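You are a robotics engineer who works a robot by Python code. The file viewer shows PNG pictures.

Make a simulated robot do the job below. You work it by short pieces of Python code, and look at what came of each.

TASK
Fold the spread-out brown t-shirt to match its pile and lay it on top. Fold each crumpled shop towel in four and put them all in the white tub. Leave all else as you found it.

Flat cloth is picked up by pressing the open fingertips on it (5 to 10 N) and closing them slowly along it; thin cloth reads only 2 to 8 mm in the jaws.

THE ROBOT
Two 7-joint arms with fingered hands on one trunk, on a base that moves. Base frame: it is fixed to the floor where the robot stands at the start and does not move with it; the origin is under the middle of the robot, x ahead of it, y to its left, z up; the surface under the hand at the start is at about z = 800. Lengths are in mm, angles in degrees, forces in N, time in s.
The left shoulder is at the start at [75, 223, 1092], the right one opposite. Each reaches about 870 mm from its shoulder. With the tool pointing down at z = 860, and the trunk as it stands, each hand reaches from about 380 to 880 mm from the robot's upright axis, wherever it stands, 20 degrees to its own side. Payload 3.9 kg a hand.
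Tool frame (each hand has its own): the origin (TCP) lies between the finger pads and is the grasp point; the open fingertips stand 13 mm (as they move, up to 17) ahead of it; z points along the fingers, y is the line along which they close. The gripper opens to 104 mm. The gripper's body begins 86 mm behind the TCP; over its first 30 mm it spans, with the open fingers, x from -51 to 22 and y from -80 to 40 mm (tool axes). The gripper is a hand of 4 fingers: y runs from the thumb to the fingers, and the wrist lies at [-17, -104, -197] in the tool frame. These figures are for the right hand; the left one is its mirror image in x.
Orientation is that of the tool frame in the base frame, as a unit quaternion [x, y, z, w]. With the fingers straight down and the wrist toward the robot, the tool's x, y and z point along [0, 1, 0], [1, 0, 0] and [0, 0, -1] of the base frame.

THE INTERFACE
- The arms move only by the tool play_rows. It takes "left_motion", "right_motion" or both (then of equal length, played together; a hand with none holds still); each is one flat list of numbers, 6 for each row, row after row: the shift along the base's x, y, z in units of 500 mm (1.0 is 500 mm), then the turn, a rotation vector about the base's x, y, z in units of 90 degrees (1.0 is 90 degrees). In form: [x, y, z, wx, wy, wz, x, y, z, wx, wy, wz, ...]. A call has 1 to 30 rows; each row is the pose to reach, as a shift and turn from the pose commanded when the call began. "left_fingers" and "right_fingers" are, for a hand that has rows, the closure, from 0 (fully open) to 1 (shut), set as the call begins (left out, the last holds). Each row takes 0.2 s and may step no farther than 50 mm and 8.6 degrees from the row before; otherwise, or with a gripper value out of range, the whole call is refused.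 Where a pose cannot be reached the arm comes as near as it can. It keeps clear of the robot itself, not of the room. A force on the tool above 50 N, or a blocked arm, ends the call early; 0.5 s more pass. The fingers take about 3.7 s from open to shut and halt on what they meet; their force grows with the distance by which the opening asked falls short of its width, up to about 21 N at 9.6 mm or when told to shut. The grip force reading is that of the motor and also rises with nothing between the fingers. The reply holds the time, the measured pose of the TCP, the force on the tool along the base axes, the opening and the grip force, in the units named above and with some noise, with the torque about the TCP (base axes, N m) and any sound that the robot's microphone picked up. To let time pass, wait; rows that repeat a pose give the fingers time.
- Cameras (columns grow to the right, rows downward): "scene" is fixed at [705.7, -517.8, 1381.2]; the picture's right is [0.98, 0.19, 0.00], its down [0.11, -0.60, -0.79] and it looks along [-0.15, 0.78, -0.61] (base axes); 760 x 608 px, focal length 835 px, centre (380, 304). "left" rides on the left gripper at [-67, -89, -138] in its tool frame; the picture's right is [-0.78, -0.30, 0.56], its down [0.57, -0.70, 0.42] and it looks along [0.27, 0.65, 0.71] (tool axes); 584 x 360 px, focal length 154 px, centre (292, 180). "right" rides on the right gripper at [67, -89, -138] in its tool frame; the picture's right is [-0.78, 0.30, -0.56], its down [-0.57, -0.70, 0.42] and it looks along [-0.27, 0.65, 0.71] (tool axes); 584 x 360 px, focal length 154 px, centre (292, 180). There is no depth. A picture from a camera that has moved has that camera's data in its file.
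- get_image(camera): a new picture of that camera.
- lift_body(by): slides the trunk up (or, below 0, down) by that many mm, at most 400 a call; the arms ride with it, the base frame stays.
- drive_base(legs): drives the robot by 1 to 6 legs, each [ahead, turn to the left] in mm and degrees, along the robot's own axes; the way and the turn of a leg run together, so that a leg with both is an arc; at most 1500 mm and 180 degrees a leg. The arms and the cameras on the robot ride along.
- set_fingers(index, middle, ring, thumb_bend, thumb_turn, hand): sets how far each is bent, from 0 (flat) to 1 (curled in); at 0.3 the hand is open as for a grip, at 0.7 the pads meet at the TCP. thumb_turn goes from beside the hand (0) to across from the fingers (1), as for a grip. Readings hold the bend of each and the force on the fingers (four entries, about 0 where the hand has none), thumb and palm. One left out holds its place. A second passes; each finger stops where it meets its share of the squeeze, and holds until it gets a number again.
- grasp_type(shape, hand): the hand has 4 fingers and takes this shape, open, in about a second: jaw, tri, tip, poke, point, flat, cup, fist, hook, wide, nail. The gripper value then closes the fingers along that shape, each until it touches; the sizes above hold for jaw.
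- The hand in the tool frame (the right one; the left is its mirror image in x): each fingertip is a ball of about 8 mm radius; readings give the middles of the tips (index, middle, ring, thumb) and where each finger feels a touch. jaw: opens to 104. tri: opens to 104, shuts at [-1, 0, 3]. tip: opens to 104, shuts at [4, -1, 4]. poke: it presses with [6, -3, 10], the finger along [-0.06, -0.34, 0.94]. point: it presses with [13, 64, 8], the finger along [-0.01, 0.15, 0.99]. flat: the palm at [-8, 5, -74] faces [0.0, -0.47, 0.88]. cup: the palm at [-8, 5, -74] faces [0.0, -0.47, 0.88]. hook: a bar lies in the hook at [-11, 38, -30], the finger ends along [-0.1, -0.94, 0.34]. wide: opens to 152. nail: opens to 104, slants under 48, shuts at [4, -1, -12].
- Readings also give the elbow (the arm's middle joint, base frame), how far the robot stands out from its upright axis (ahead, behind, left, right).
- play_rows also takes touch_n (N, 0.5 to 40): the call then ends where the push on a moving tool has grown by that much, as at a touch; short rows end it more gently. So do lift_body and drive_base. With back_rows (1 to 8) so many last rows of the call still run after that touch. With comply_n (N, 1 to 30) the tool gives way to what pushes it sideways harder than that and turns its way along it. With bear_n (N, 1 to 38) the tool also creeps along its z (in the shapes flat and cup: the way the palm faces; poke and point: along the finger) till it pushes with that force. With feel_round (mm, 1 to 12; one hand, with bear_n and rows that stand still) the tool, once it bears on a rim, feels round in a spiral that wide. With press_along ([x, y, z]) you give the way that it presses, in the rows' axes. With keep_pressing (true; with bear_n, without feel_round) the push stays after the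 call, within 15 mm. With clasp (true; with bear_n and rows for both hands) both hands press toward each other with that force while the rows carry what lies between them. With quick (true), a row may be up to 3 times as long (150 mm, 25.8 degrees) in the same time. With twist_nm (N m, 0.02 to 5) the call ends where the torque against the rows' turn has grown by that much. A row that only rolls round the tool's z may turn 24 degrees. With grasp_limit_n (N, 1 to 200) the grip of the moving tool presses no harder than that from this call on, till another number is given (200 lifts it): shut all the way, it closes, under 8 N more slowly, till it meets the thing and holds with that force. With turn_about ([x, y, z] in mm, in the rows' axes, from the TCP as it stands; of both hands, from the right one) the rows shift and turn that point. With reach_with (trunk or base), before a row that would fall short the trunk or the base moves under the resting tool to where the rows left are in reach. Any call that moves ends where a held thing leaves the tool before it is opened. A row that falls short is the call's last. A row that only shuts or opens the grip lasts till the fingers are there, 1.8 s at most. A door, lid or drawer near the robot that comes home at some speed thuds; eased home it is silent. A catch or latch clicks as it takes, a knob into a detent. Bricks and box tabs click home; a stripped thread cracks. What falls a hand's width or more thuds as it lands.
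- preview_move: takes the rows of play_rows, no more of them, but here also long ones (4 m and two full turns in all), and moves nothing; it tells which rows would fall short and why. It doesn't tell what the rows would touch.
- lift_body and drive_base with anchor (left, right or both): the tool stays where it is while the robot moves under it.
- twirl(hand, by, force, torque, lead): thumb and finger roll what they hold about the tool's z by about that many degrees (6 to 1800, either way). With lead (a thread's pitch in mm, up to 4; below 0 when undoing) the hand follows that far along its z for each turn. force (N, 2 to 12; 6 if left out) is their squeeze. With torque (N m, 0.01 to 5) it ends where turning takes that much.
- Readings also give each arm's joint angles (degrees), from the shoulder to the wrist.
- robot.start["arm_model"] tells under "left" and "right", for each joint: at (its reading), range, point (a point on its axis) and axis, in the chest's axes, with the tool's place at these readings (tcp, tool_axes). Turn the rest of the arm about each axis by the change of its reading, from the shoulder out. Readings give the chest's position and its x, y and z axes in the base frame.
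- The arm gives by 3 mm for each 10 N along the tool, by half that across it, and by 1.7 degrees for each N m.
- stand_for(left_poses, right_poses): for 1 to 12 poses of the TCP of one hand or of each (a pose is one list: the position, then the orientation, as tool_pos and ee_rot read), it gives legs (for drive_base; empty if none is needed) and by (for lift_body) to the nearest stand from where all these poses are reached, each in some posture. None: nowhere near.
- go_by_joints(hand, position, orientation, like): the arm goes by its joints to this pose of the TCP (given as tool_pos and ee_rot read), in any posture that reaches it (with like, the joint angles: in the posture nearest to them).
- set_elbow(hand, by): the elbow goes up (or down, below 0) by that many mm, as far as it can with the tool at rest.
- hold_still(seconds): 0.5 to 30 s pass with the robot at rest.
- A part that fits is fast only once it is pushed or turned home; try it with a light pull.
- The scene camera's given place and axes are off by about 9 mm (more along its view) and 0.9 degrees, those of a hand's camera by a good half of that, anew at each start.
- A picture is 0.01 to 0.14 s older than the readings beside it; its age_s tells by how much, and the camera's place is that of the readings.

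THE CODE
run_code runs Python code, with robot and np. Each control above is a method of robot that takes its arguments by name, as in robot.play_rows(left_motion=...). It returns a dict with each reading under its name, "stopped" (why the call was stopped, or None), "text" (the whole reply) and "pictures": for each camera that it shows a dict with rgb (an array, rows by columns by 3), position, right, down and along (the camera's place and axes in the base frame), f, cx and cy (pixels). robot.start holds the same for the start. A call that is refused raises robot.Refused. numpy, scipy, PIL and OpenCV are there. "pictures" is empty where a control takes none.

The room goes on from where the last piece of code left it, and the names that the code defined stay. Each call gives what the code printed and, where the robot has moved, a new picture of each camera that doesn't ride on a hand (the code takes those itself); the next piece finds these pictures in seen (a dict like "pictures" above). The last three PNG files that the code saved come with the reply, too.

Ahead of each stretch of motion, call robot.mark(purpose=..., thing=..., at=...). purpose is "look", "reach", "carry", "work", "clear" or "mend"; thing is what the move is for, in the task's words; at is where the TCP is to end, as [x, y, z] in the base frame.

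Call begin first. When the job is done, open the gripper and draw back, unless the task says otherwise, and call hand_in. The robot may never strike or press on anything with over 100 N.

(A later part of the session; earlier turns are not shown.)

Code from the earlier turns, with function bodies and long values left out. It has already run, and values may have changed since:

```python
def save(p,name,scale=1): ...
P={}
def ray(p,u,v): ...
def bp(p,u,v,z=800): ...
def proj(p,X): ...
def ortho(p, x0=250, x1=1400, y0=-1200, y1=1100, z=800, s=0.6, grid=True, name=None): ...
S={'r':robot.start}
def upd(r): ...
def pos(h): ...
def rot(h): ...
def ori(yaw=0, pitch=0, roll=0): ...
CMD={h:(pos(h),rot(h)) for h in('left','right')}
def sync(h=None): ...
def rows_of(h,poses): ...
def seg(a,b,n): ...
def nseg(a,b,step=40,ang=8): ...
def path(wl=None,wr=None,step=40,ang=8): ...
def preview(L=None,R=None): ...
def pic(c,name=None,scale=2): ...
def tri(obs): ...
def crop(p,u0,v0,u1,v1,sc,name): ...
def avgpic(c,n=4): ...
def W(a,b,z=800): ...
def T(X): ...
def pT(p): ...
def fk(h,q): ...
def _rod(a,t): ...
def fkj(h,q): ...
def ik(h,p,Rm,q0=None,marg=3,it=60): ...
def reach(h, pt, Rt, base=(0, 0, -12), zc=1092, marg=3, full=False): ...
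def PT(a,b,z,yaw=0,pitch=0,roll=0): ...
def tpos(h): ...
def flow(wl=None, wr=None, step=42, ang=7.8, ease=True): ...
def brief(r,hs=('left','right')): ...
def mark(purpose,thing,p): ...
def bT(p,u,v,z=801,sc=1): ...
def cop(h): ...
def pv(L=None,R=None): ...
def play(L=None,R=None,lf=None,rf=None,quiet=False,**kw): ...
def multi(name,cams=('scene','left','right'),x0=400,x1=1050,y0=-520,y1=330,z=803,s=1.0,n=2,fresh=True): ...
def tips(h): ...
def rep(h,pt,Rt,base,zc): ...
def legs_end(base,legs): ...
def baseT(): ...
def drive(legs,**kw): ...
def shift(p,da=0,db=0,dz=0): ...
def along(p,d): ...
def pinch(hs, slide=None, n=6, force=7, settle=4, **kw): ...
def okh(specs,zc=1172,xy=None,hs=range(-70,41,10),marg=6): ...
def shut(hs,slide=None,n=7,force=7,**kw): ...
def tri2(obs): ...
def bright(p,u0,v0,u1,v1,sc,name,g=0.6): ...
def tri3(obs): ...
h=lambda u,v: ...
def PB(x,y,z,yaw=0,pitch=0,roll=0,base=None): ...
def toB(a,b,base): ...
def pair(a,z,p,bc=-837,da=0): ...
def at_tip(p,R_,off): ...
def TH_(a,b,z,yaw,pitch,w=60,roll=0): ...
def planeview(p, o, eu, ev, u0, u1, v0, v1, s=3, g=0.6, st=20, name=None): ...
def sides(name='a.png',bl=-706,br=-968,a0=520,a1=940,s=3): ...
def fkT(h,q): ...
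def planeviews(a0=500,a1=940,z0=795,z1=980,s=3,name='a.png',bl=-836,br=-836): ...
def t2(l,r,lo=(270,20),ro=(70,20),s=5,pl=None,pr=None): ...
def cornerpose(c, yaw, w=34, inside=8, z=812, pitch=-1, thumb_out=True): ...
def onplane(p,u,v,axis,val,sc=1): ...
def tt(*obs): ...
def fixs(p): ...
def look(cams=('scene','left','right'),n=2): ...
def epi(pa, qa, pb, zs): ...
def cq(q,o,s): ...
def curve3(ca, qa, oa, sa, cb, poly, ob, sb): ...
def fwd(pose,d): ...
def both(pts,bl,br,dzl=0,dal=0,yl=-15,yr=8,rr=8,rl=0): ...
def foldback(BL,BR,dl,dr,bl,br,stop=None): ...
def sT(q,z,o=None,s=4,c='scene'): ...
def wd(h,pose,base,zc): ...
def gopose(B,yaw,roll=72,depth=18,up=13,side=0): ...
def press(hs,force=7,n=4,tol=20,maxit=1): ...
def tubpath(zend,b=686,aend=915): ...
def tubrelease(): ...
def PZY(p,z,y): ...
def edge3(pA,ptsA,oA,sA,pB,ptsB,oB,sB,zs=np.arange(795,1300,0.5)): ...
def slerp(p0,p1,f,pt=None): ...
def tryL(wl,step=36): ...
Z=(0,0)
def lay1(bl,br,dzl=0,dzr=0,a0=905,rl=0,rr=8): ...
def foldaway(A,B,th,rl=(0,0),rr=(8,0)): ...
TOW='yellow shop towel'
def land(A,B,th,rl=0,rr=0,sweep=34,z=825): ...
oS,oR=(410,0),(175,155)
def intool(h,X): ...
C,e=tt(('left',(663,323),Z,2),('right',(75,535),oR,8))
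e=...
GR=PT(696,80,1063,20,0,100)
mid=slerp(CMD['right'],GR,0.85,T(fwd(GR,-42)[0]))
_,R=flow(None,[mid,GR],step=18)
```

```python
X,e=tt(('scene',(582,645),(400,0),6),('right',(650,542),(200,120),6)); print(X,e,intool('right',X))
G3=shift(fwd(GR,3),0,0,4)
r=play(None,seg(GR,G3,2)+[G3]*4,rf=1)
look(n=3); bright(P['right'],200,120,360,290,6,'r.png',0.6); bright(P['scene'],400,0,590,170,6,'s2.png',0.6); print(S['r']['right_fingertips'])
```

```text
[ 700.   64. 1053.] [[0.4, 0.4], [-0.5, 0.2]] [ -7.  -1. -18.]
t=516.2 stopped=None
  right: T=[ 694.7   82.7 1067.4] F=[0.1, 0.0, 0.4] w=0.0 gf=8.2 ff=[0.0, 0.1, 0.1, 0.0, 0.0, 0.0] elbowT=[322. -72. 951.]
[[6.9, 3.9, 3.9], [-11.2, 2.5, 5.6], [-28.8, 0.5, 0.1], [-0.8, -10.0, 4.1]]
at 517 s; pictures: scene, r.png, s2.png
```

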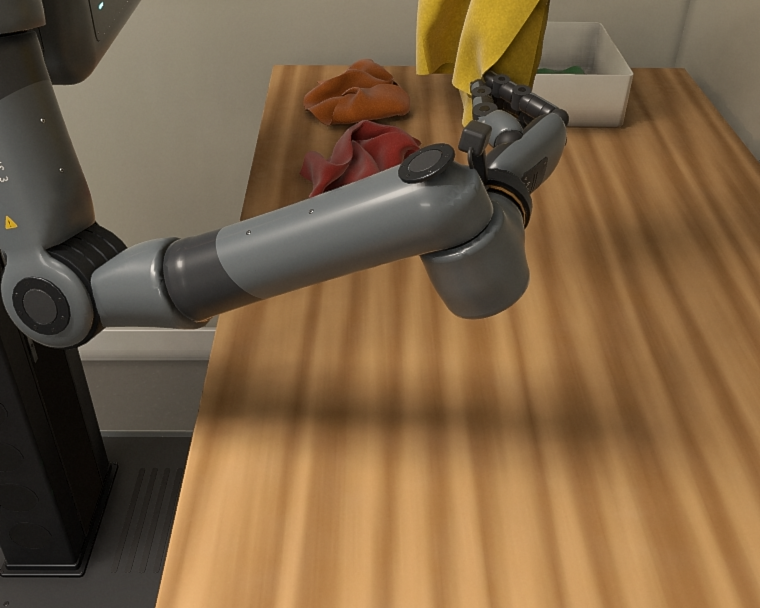

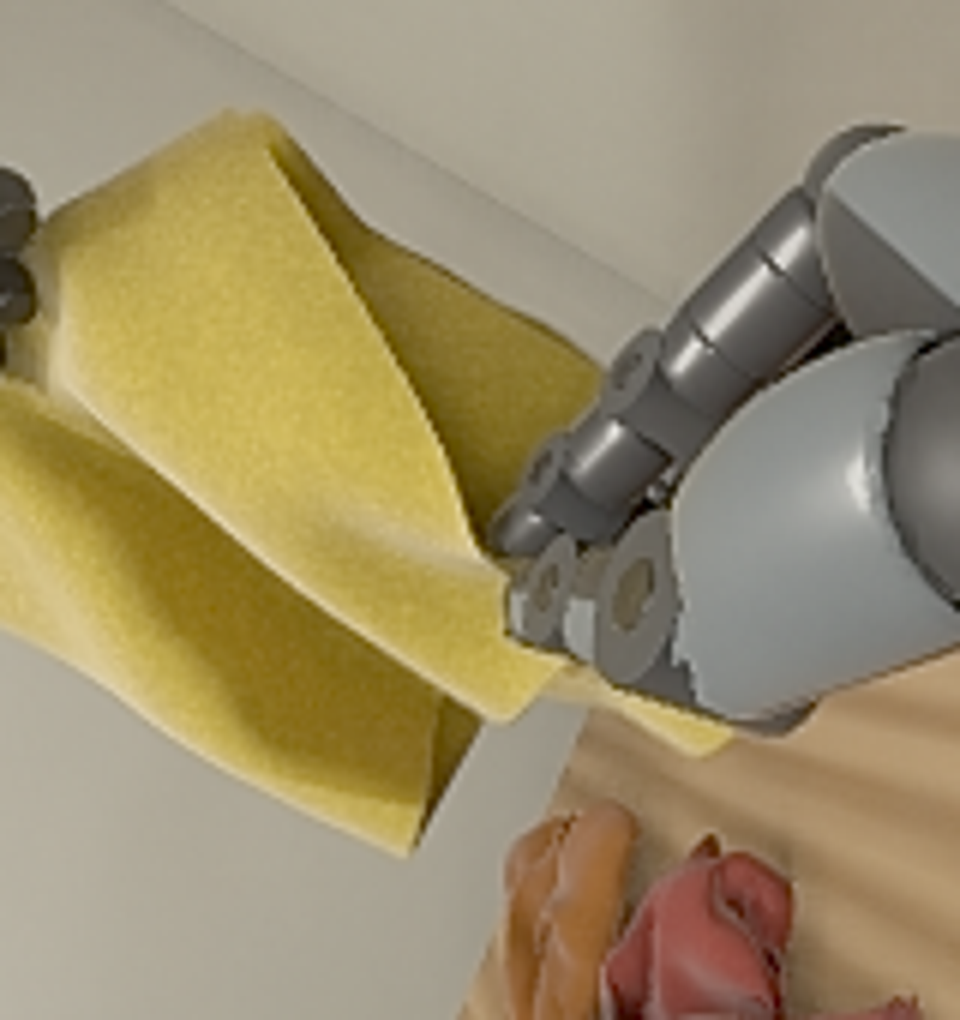

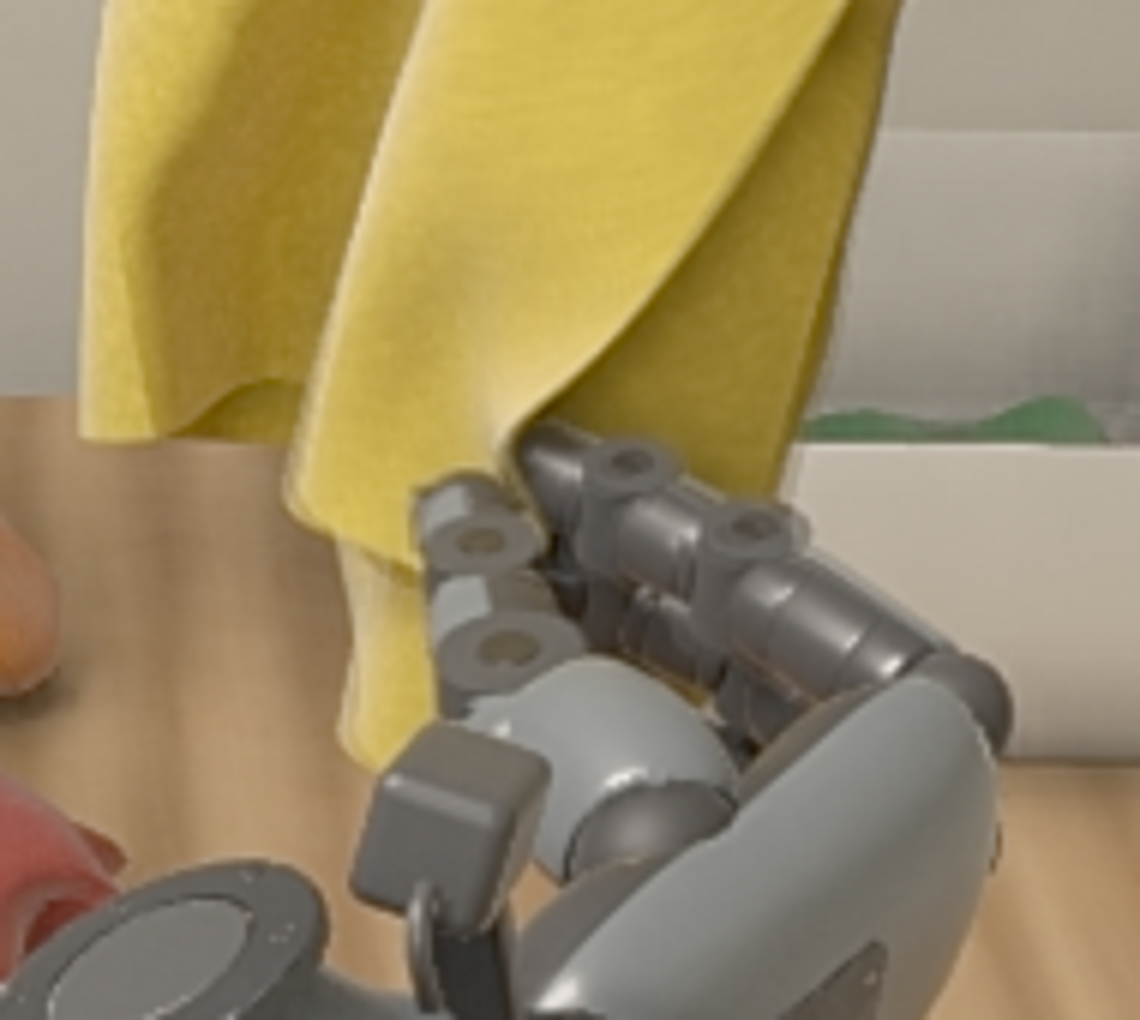

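```python
l0,r0=CMD['left'],CMD['right']
HR=PT(805,235,1268,-20,5,-24)
r1=PT(765,135,1222,0,3,18); l1=PT(745,275,1195,-92,6)
L,R=flow([slerp(l0,l1,0.4,(705,205,1200)),l1],[slerp(r0,r1,0.38,(720,95,1120)),r1],step=30)
print([int(np.linalg.norm(a[0]-b[0])) for a,b in zip(L,R)])
LP=fwd(PT(745,290,994,45,0,-72),-120)
sv=dict(CMD); CMD['left'],CMD['right']=l1,r1
l1b=PT(745,278,1197,-90,6)
L2,R2=flow([l1b,PT(752,380,1190,-55,6,-10),PT(745,460,1080,-5,3,-40),LP],[slerp(r1,HR,0.05),slerp(r1,HR,0.45,(780,150,1255)),slerp(r1,HR,0.85,(798,210,1268)),HR],step=34)
L2=[l1]*2+L2; R2=[r1]*2+R2
CMD.update(sv); print(len(L),len(L2))
print(pv(L,R)); 
a=(L+L2)[1::2]+[L2[-1]]; b=(R+R2)[1::2]+[R2[-1]]; print(pv(a,b))
```

```text
[135, 134, 135, 136, 137, 137, 139, 140, 141, 142, 143, 143]
12 23
every row is in reach
True
left hand would fall short: row 17, 18 (row 17: joint 3, 4 at its end (1 is at the shoulder); short by 3.0 mm and 18.0 degrees; another posture of the arm reaches the last pose; with reach_with the robot looks for a place from which the rows are in reach)
False
at 517 s; pictures: scene
```

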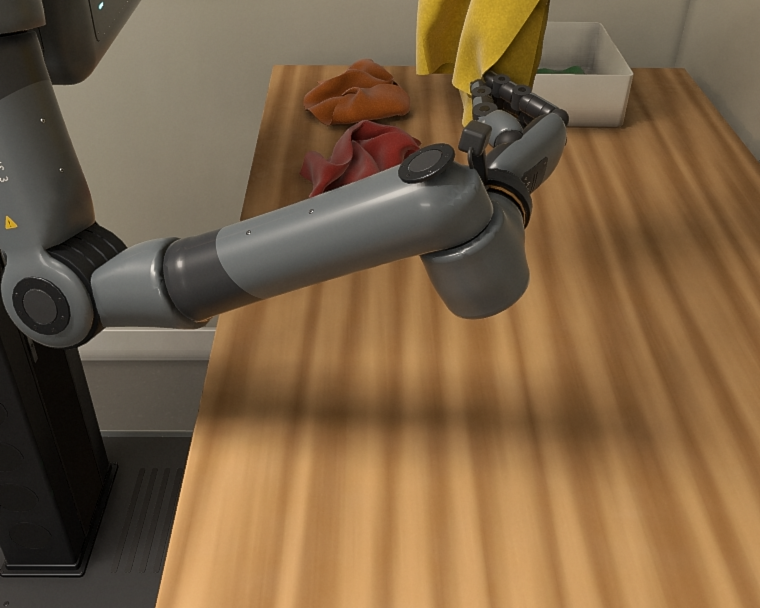

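```python
mark('mend',TOW,r1); r=play(L,R)
l1,r1=CMD['left'],CMD['right']
LP=fwd(PT(760,290,994,45,0,-72),-120)
WR=[slerp(r1,HR,0.05),slerp(r1,HR,0.4,(782,150,1255)),slerp(r1,HR,0.8,(803,200,1268)),HR]
for wl in ([l1b,PT(790,380,1160,-60,10,-8),PT(790,450,1040,-15,8,-35),LP],[l1b,PT(810,380,1130,-60,15,-8),PT(810,440,1010,-20,15,-40),LP]):
    L2,R2=flow(wl,WR,step=34); L2=[l1]*2+L2; R2=[r1]*2+R2
    print(len(L2))
    if pv(L2,R2): break
```

```text
t=520.3 stopped=None
  left: T=[ 745.1  274.3 1195. ] F=[0.7, -3.6, -0.2] w=0.0 gf=20.8 ff=[0.1, 0.0, 0.0, 0.0, 0.0, 0.0] elbowT=[ 499.  622. 1337.]
  right: T=[ 764.9  135.9 1221.6] F=[-1.5, 3.3, -1.4] w=0.0 gf=21.4 ff=[0.0, 0.0, 0.1, 0.0, 0.0, 0.0] elbowT=[ 510. -152. 1155.]
23
every row is in reach
at 520 s; pictures: scene
```

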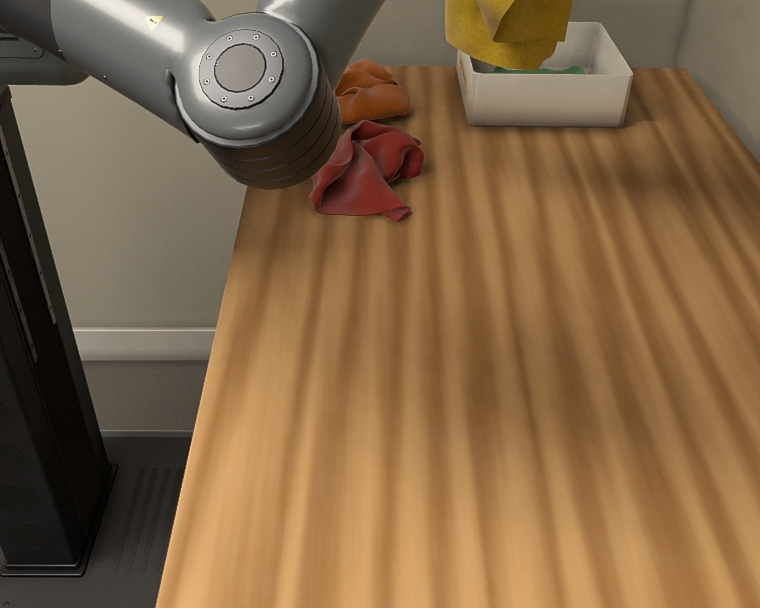

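```python
mark('mend',TOW,LP); r=play(L2,R2,lf=0.68)
look(n=3); save(P['left'],'l.png',2); save(P['right'],'r.png',2)
```

```text
t=528.1 stopped=None
  left: T=[ 679.5  371.  1030.6] F=[-0.4, 0.1, -0.5] w=31.2 gf=0.1 ff=[0.0, 0.2, 0.1, 0.0, 0.0, 0.1] elbowT=[150. 497. 961.]
  right: T=[ 804.4  234.4 1268. ] F=[-0.8, -0.7, -1.2] w=0.0 gf=21.0 ff=[0.1, 0.1, 0.1, 0.0, 0.0, 0.0] elbowT=[ 535.   29. 1396.]
at 529 s; pictures: scene, l.png, r.png
```

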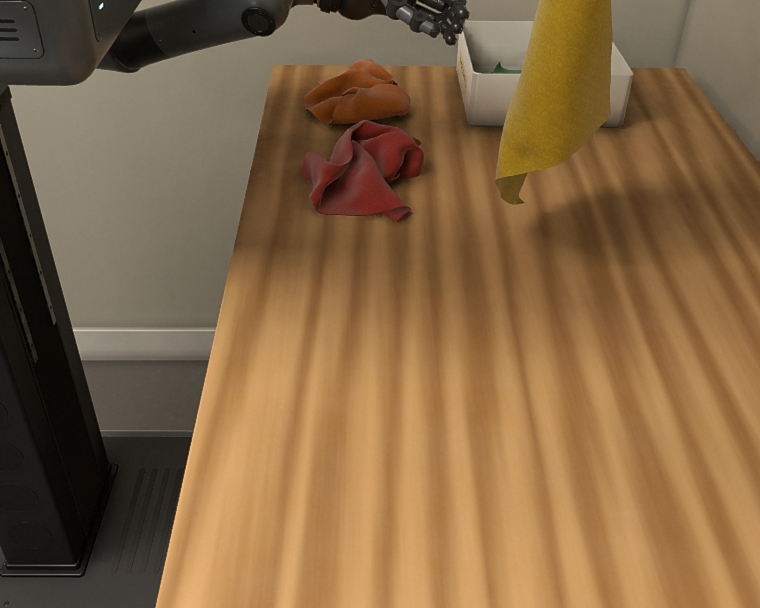

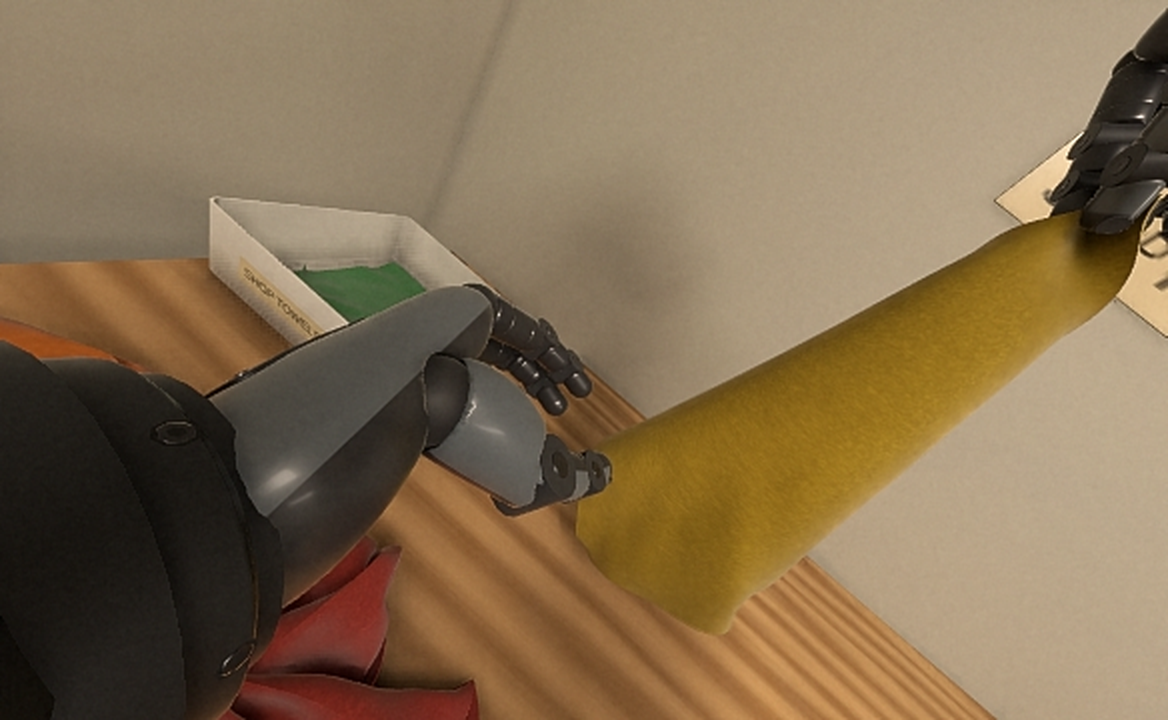

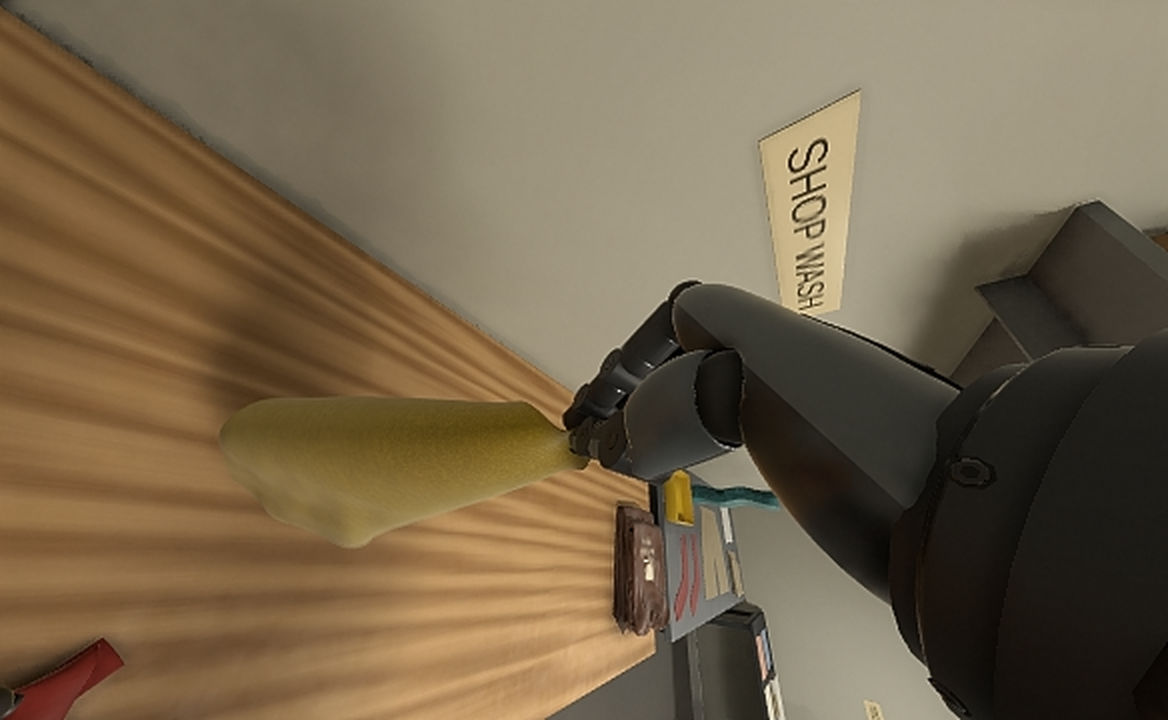

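```python
H2=PT(810,235,1272,-10,35,-20)
_,R=flow(None,[H2],ang=6)
if pv(None,R):
    mark('mend',TOW,H2); r=play(None,R+[H2]*2)
    look(n=3); save(P['left'],'l.png',2); save(P['right'],'r.png',2)
```

```text
every row is in reach
t=534.3 stopped=None
  right: T=[ 809.2  234.3 1272.1] F=[-1.2, -0.8, -0.8] w=0.0 gf=21.0 ff=[0.1, 0.1, 0.0, 0.1, 0.1, 0.0] elbowT=[ 516.  -47. 1415.]
at 536 s; pictures: scene, l.png, r.png
```

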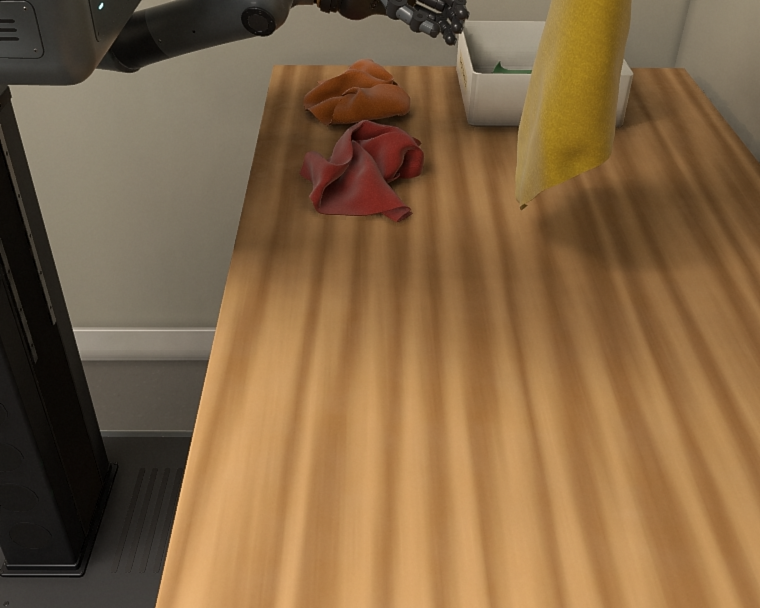

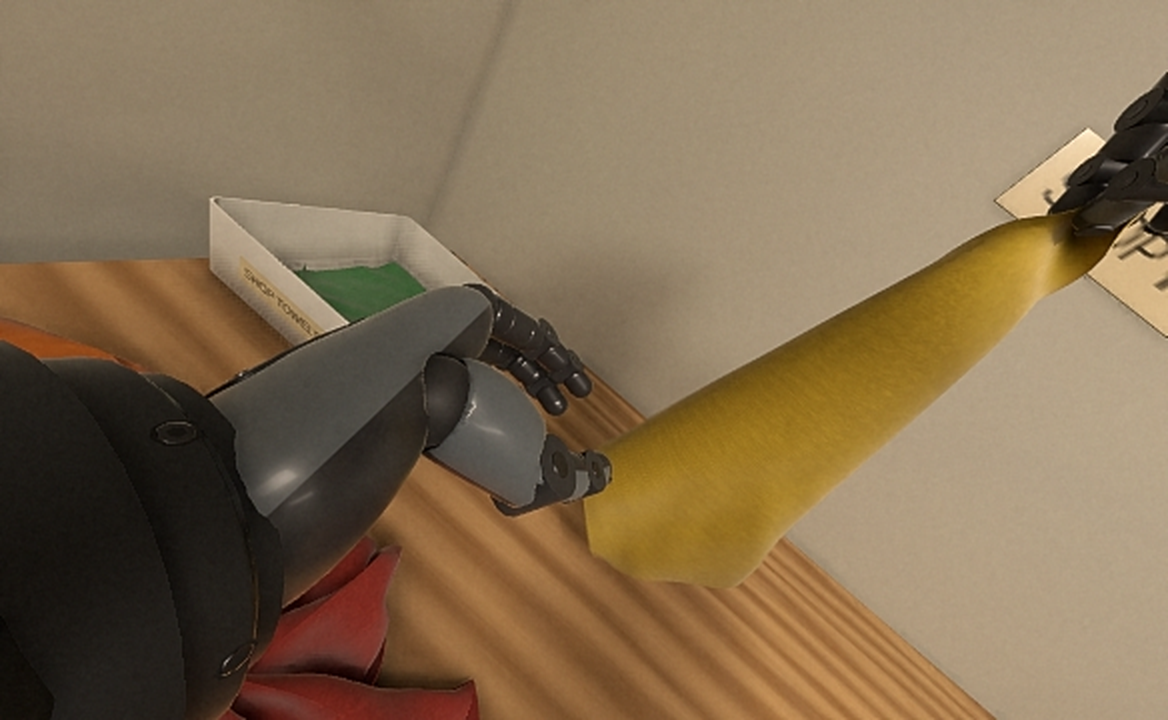

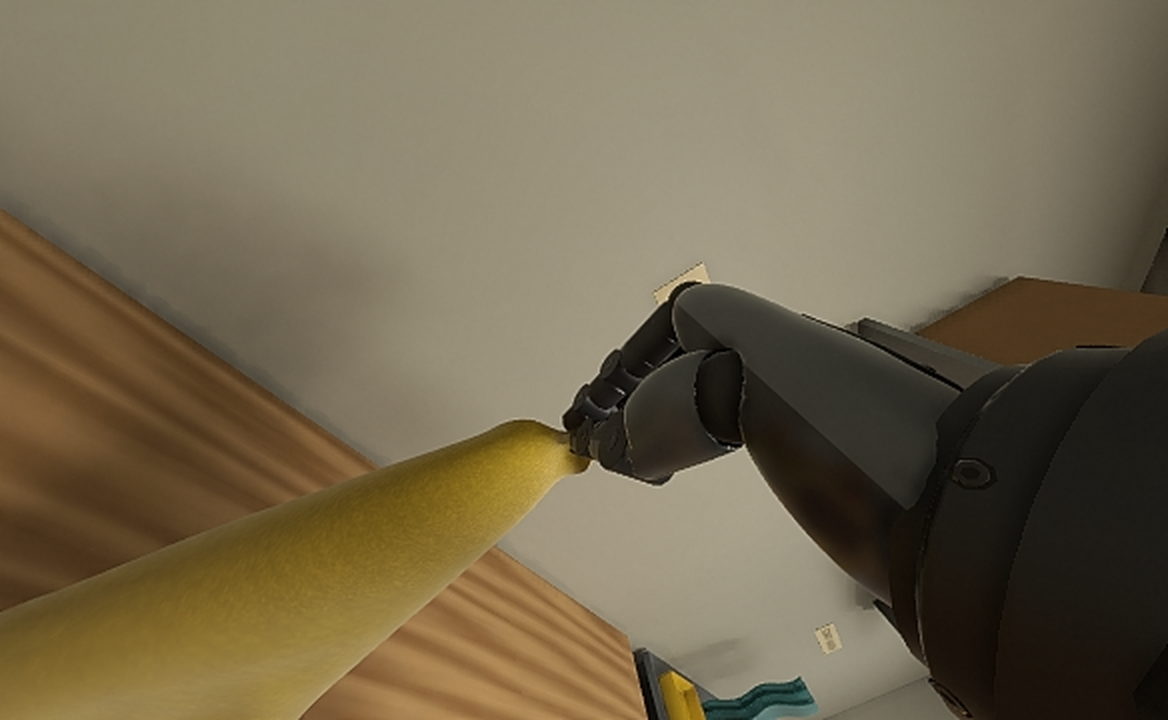

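```python
for H3 in (PT(800,235,1268,115,0,-10),PT(780,235,1268,105,0,0),PT(770,235,1268,95,0,0)):
    _,R=flow(None,[slerp(CMD['right'],H3,0.5),H3])
    print(len(R))
    if pv(None,R): break
```

```text
17
every row is in reach
at 539 s; pictures: scene
```

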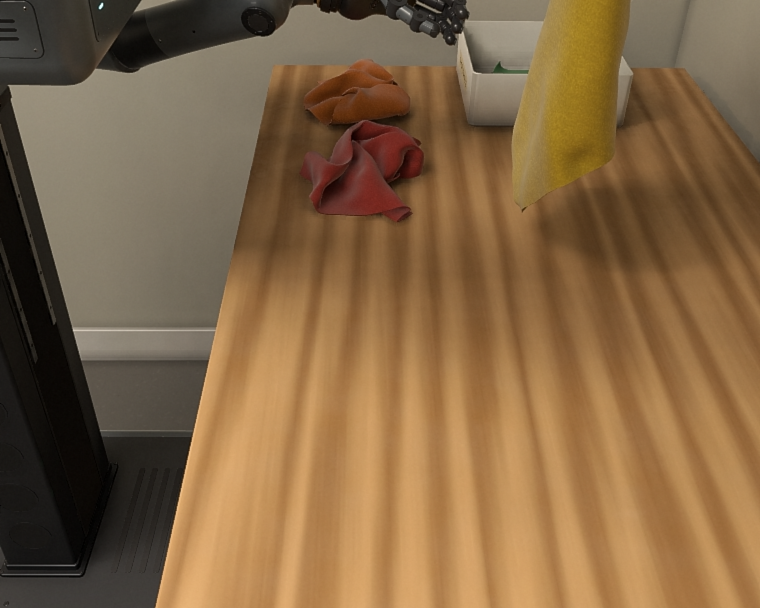

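```python
mark('mend',TOW,H3); r=play(None,R)
look(n=3); save(P['left'],'l.png',2); save(P['right'],'r.png',2)
```

```text
t=542.7 stopped=None
  right: T=[ 799.4  234.7 1268.8] F=[-0.6, -1.3, 1.3] w=0.0 gf=21.1 ff=[0.0, 0.1, 0.0, 0.0, 0.0, 0.0] elbowT=[ 544.  -48. 1365.]
at 544 s; pictures: scene, l.png, r.png
```

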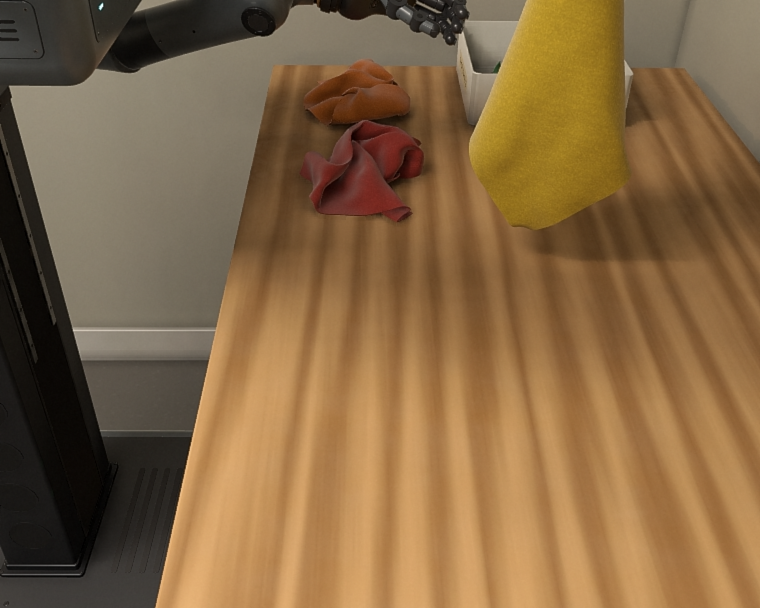

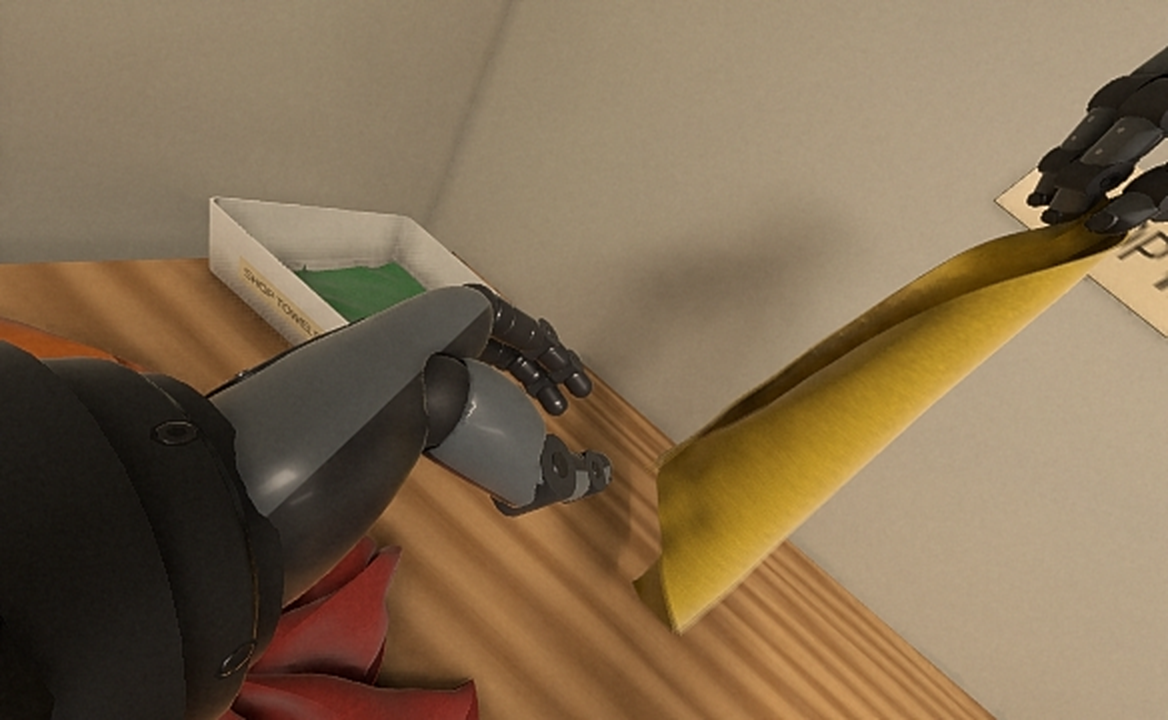

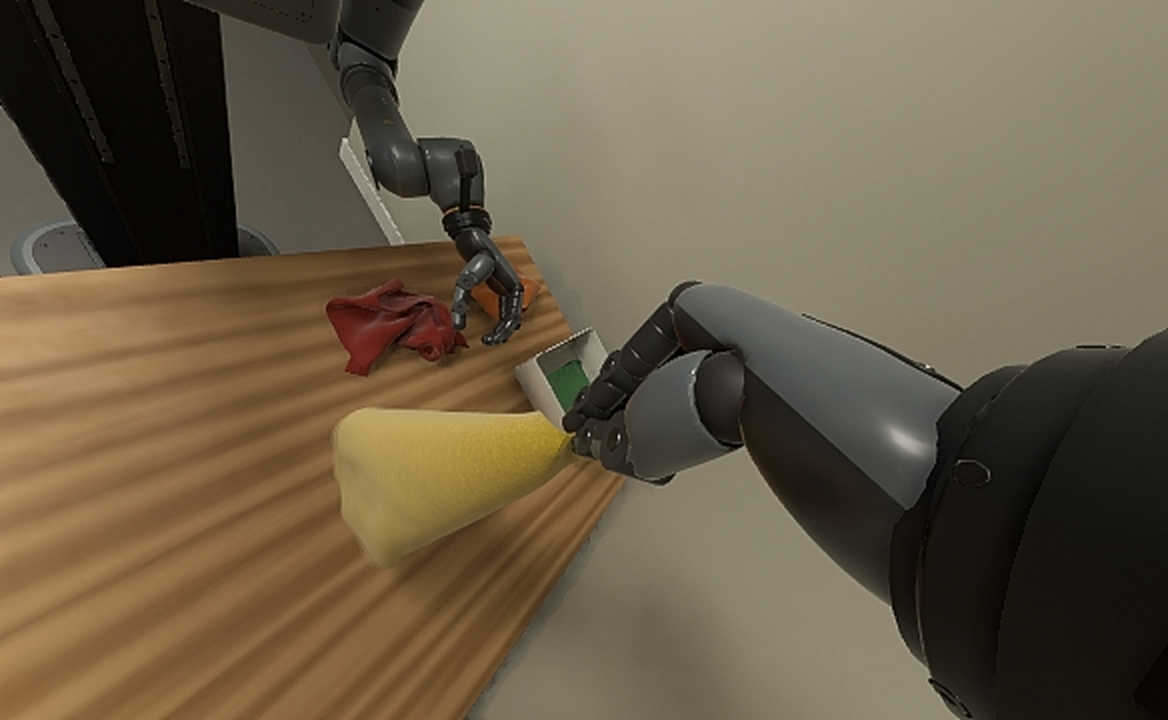

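```python
look(n=4); LA=P['left']
bright(P['left'],305,150,465,325,6,'l.png',0.55)
print(np.round(T(P['left']['position'])))
print('near fold',tt(('scene',(470,155),Z,1),('left',(678,632),Z,2)))
print('far fold',tt(('scene',(628,183),Z,1),('right',(385,567),Z,2)))
print('bottom',tt(('scene',(525,228),Z,1),('left',(634,582),Z,2)))
```

```text
[ 538.  386. 1137.]
near fold (array([697., 207., 929.]), [[0.2, -0.2], [-0.1, 0.3]])
far fold (array([878., 168., 913.]), [[5.4, -0.6], [-0.9, -2.5]])
bottom (array([771., 195., 839.]), [[2.8, -1.9], [-0.7, 2.1]])
at 548 s; pictures: l.png
```

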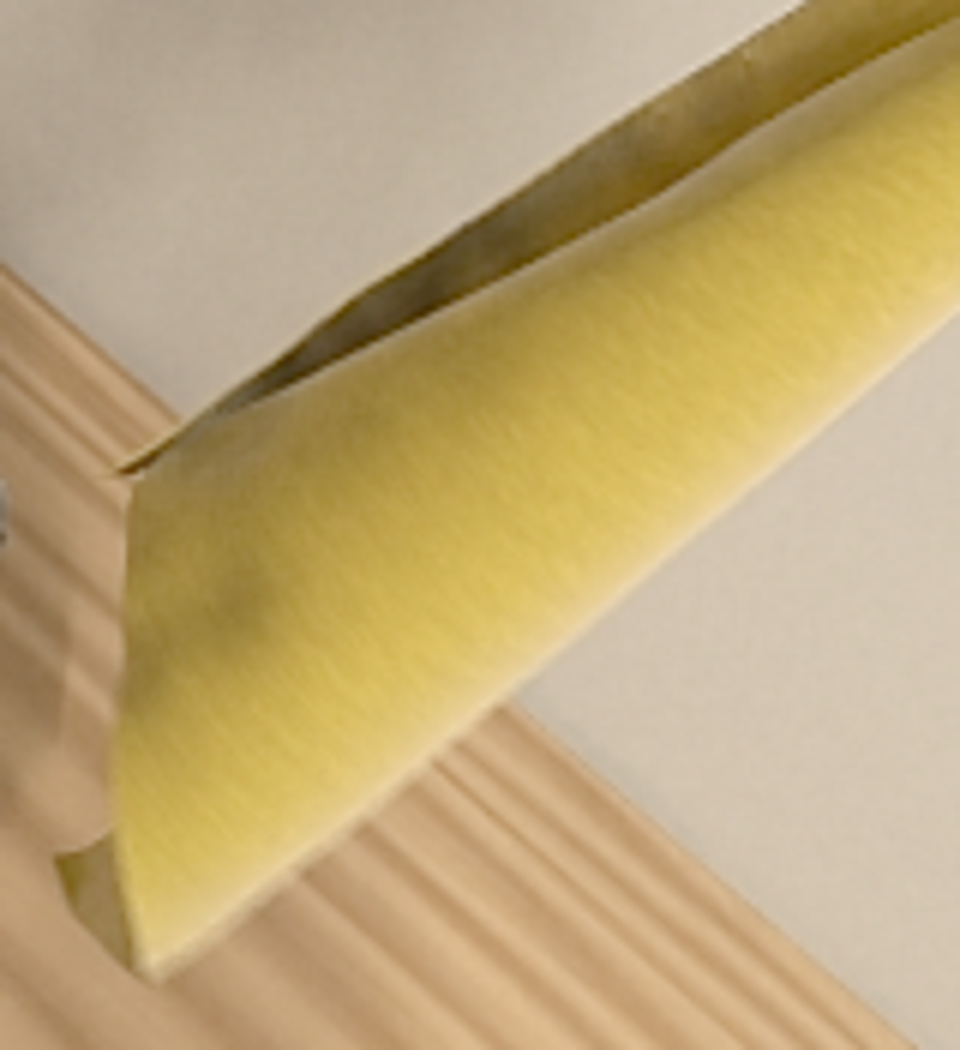

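```python
def atdist(p,q,o,s,X0,d):
    u,v=cq(q,o,s); D=np.array(p['along'])+np.array(p['right'])*(u-p['cx'])/p['f']+np.array(p['down'])*(v-p['cy'])/p['f']; D/=np.linalg.norm(D)
    C=np.array(p['position']); w=C-W(*X0); b=w@D; disc=b*b-(w@w-d*d)
    return [np.round(T(C+D*t)) for t in (-b-np.sqrt(disc),-b+np.sqrt(disc))] if disc>0 else None
for d in (292,300,308): print(d,atdist(LA,(108,475),(305,150),6,tpos('right'),d))
for yw in (160,145,130):
  for a0 in (865,830):
    Rr=[PT(800,100,1230,yw-10,0,-15),PT(a0-20,-40,1150,yw,-5,-20),PT(a0,-45,1125,yw,-5,-20),PT(a0-130,-45,1036,yw,-5,-20),PT(a0-255,-45,927,yw,-3,-20),PT(a0-140,-55,922,yw,0,-20),PT(a0-60,-60,825,yw,5,-20),PT(a0-25,-66,828,yw,5,-20)]
    print(yw,a0,end=' '); pv(None,Rr)
```

```text
292 [array([ 604.,  361., 1092.]), array([757., 302., 988.])]
300 [array([ 587.,  368., 1104.]), array([774., 296., 976.])]
308 [array([ 572.,  373., 1114.]), array([789., 290., 966.])]
160 865 right hand would fall short: row 2, 3, 7, 8 (row 2: joint 6 at its end (1 is at the shoulder); short by 43.0 mm and 3.0 degrees; no clear posture reaches the last pose from here; it does with the base 100.0 mm ahead and 0.0 to the left and the trunk moved by -150.0; it does with the tool turned by [-4.0, -28.0, -10.0] degrees about the base axes; with reach_with the robot looks for a place from which the rows are in reach)
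160 830 right hand would fall short: row 7, 8 (row 7: the arm is stretched; short by 4.0 mm and 0.0 degrees; no clear posture reaches the last pose from here; it does with the base 100.0 mm ahead and 0.0 to the left; it does with the tool turned by [-4.0, -28.0, -10.0] degrees about the base axes; with reach_with the robot looks for a place from which the rows are in reach)
145 865 right hand would fall short: row 7, 8 (row 7: the arm is stretched; short by 19.0 mm and 1.0 degrees; no clear posture reaches the last pose from here; it does with the base 100.0 mm ahead and 0.0 to the left and the trunk moved by -150.0; it does with the tool turned by [-11.0, -26.0, -10.0] degrees about the base axes; with reach_with the robot looks for a place from which the rows are in reach)
145 830 right hand would fall short: row 8 (row 8: the arm is stretched; short by 21.0 mm and 0.0 degrees; the last pose is in reach with the trunk moved by -100.0 mm; with reach_with the robot looks for a place from which the rows are in reach)
130 865 right hand would fall short: row 8 (row 8: the arm is stretched; short by 30.0 mm and 0.0 degrees; the last pose is in reach with the trunk moved by -100.0 mm; with reach_with the robot looks for a place from which the rows are in reach)
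130 830 every row is in reach
at 548 s; pictures: scene
```

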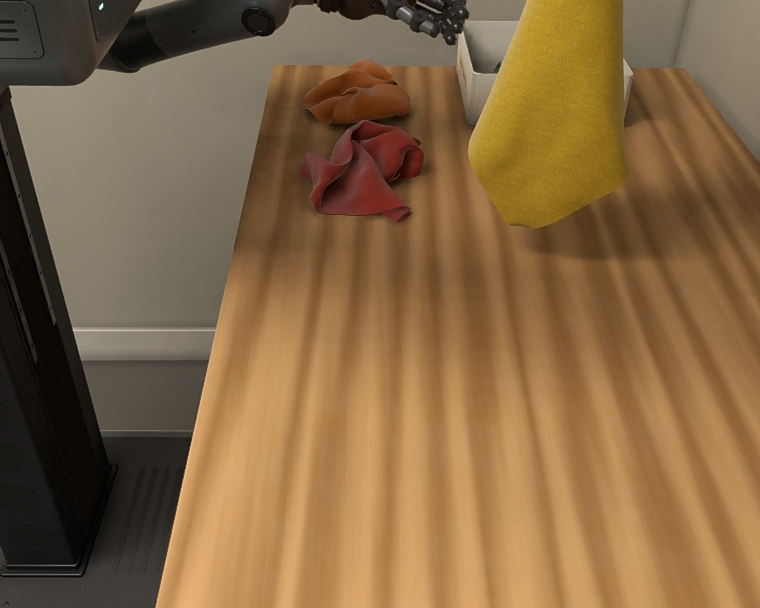

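```python
LP2=fwd(gopose((774,296,976),32,roll=-72),-85); print(T(LP2[0]),T(LP2[0]+LP2[1].apply([-67,-89,-138])))
L,_=flow([LP2],None,step=25)
if pv(L,None):
    mark('mend',TOW,LP2); r=play(L,None,lf=0.74)
    look(n=4); save(P['left'],'l.png',2); bright(P['left'],270,130,430,305,6,'l2.png',0.55)
```

```text
[ 740.69997736  349.29117605 1015.26644452] [ 606.64554134  395.87300637 1121.63157634]
every row is in reach
t=549.2 stopped=None
  left: T=[ 740.7  349.6 1014.7] F=[-0.5, 0.4, -0.5] w=28.2 gf=0.0 ff=[0.1, 0.0, 0.0, 0.1, 0.0, 0.1] elbowT=[235. 567. 960.]
at 551 s; pictures: scene, l.png, l2.png
```

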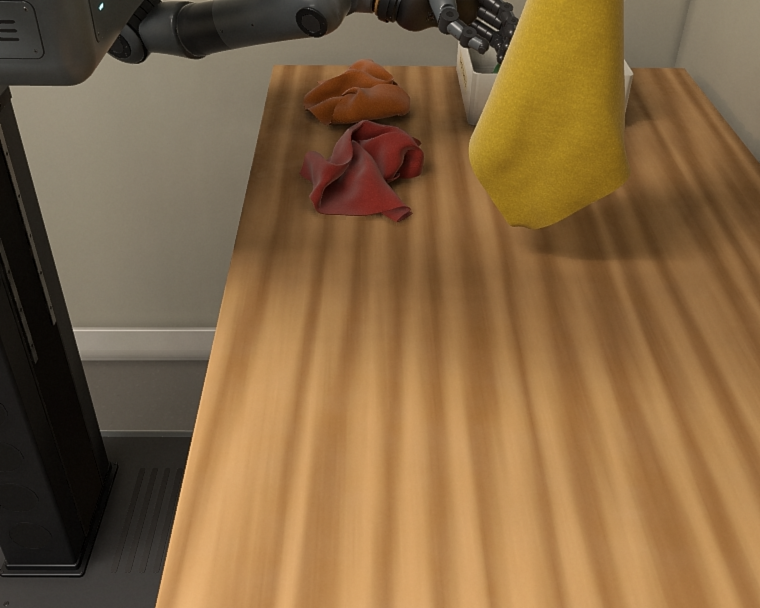

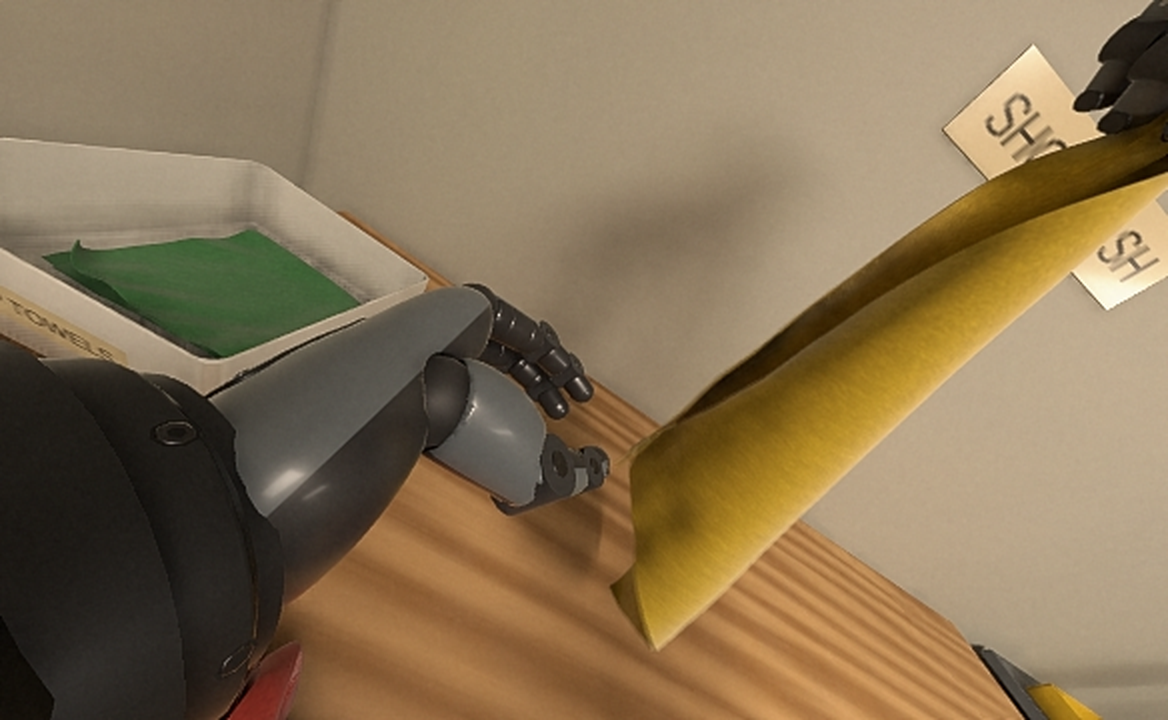

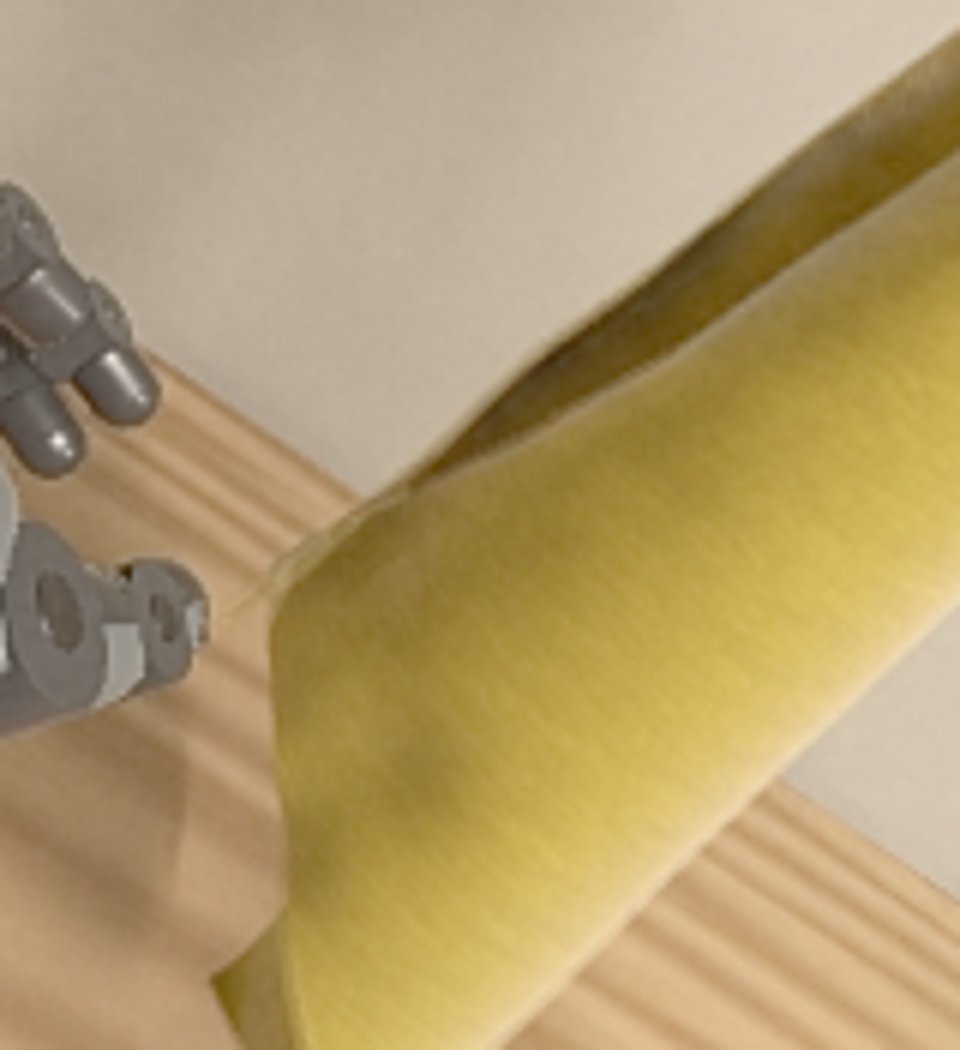

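```python
LB=P['left']; oA,oB=(305,150),(270,130)
print('corner',tt((LA,(108,475),oA,6),(LB,(226,615),oB,6)))
print('bulge',tt((LA,(135,485),oA,6),(LB,(273,620),oB,6)))
print('bottom',tt((LA,(52,857),oA,6),(LB,(212,978),oB,6)))
for d in (292,300,308): print(d,atdist(LB,(226,615),oB,6,tpos('right'),d))
bright(LA,315,205,355,245,24,'l.png',0.55); bright(LB,298,205,348,245,20,'l2.png',0.55)
```

```text
corner (array([764., 301., 982.]), [[-0.8, 0.1], [0.9, -0.2]])
bulge (array([764., 292., 987.]), [[0.2, -0.0], [-0.2, 0.1]])
bottom (array([771., 198., 836.]), [[0.8, -0.0], [-0.8, 0.2]])
292 [array([ 606.,  396., 1121.]), array([755., 307., 989.])]
300 [array([ 593.,  404., 1134.]), array([768., 299., 977.])]
308 [array([ 581.,  411., 1144.]), array([780., 291., 966.])]
at 551 s; pictures: l.png, l2.png
```

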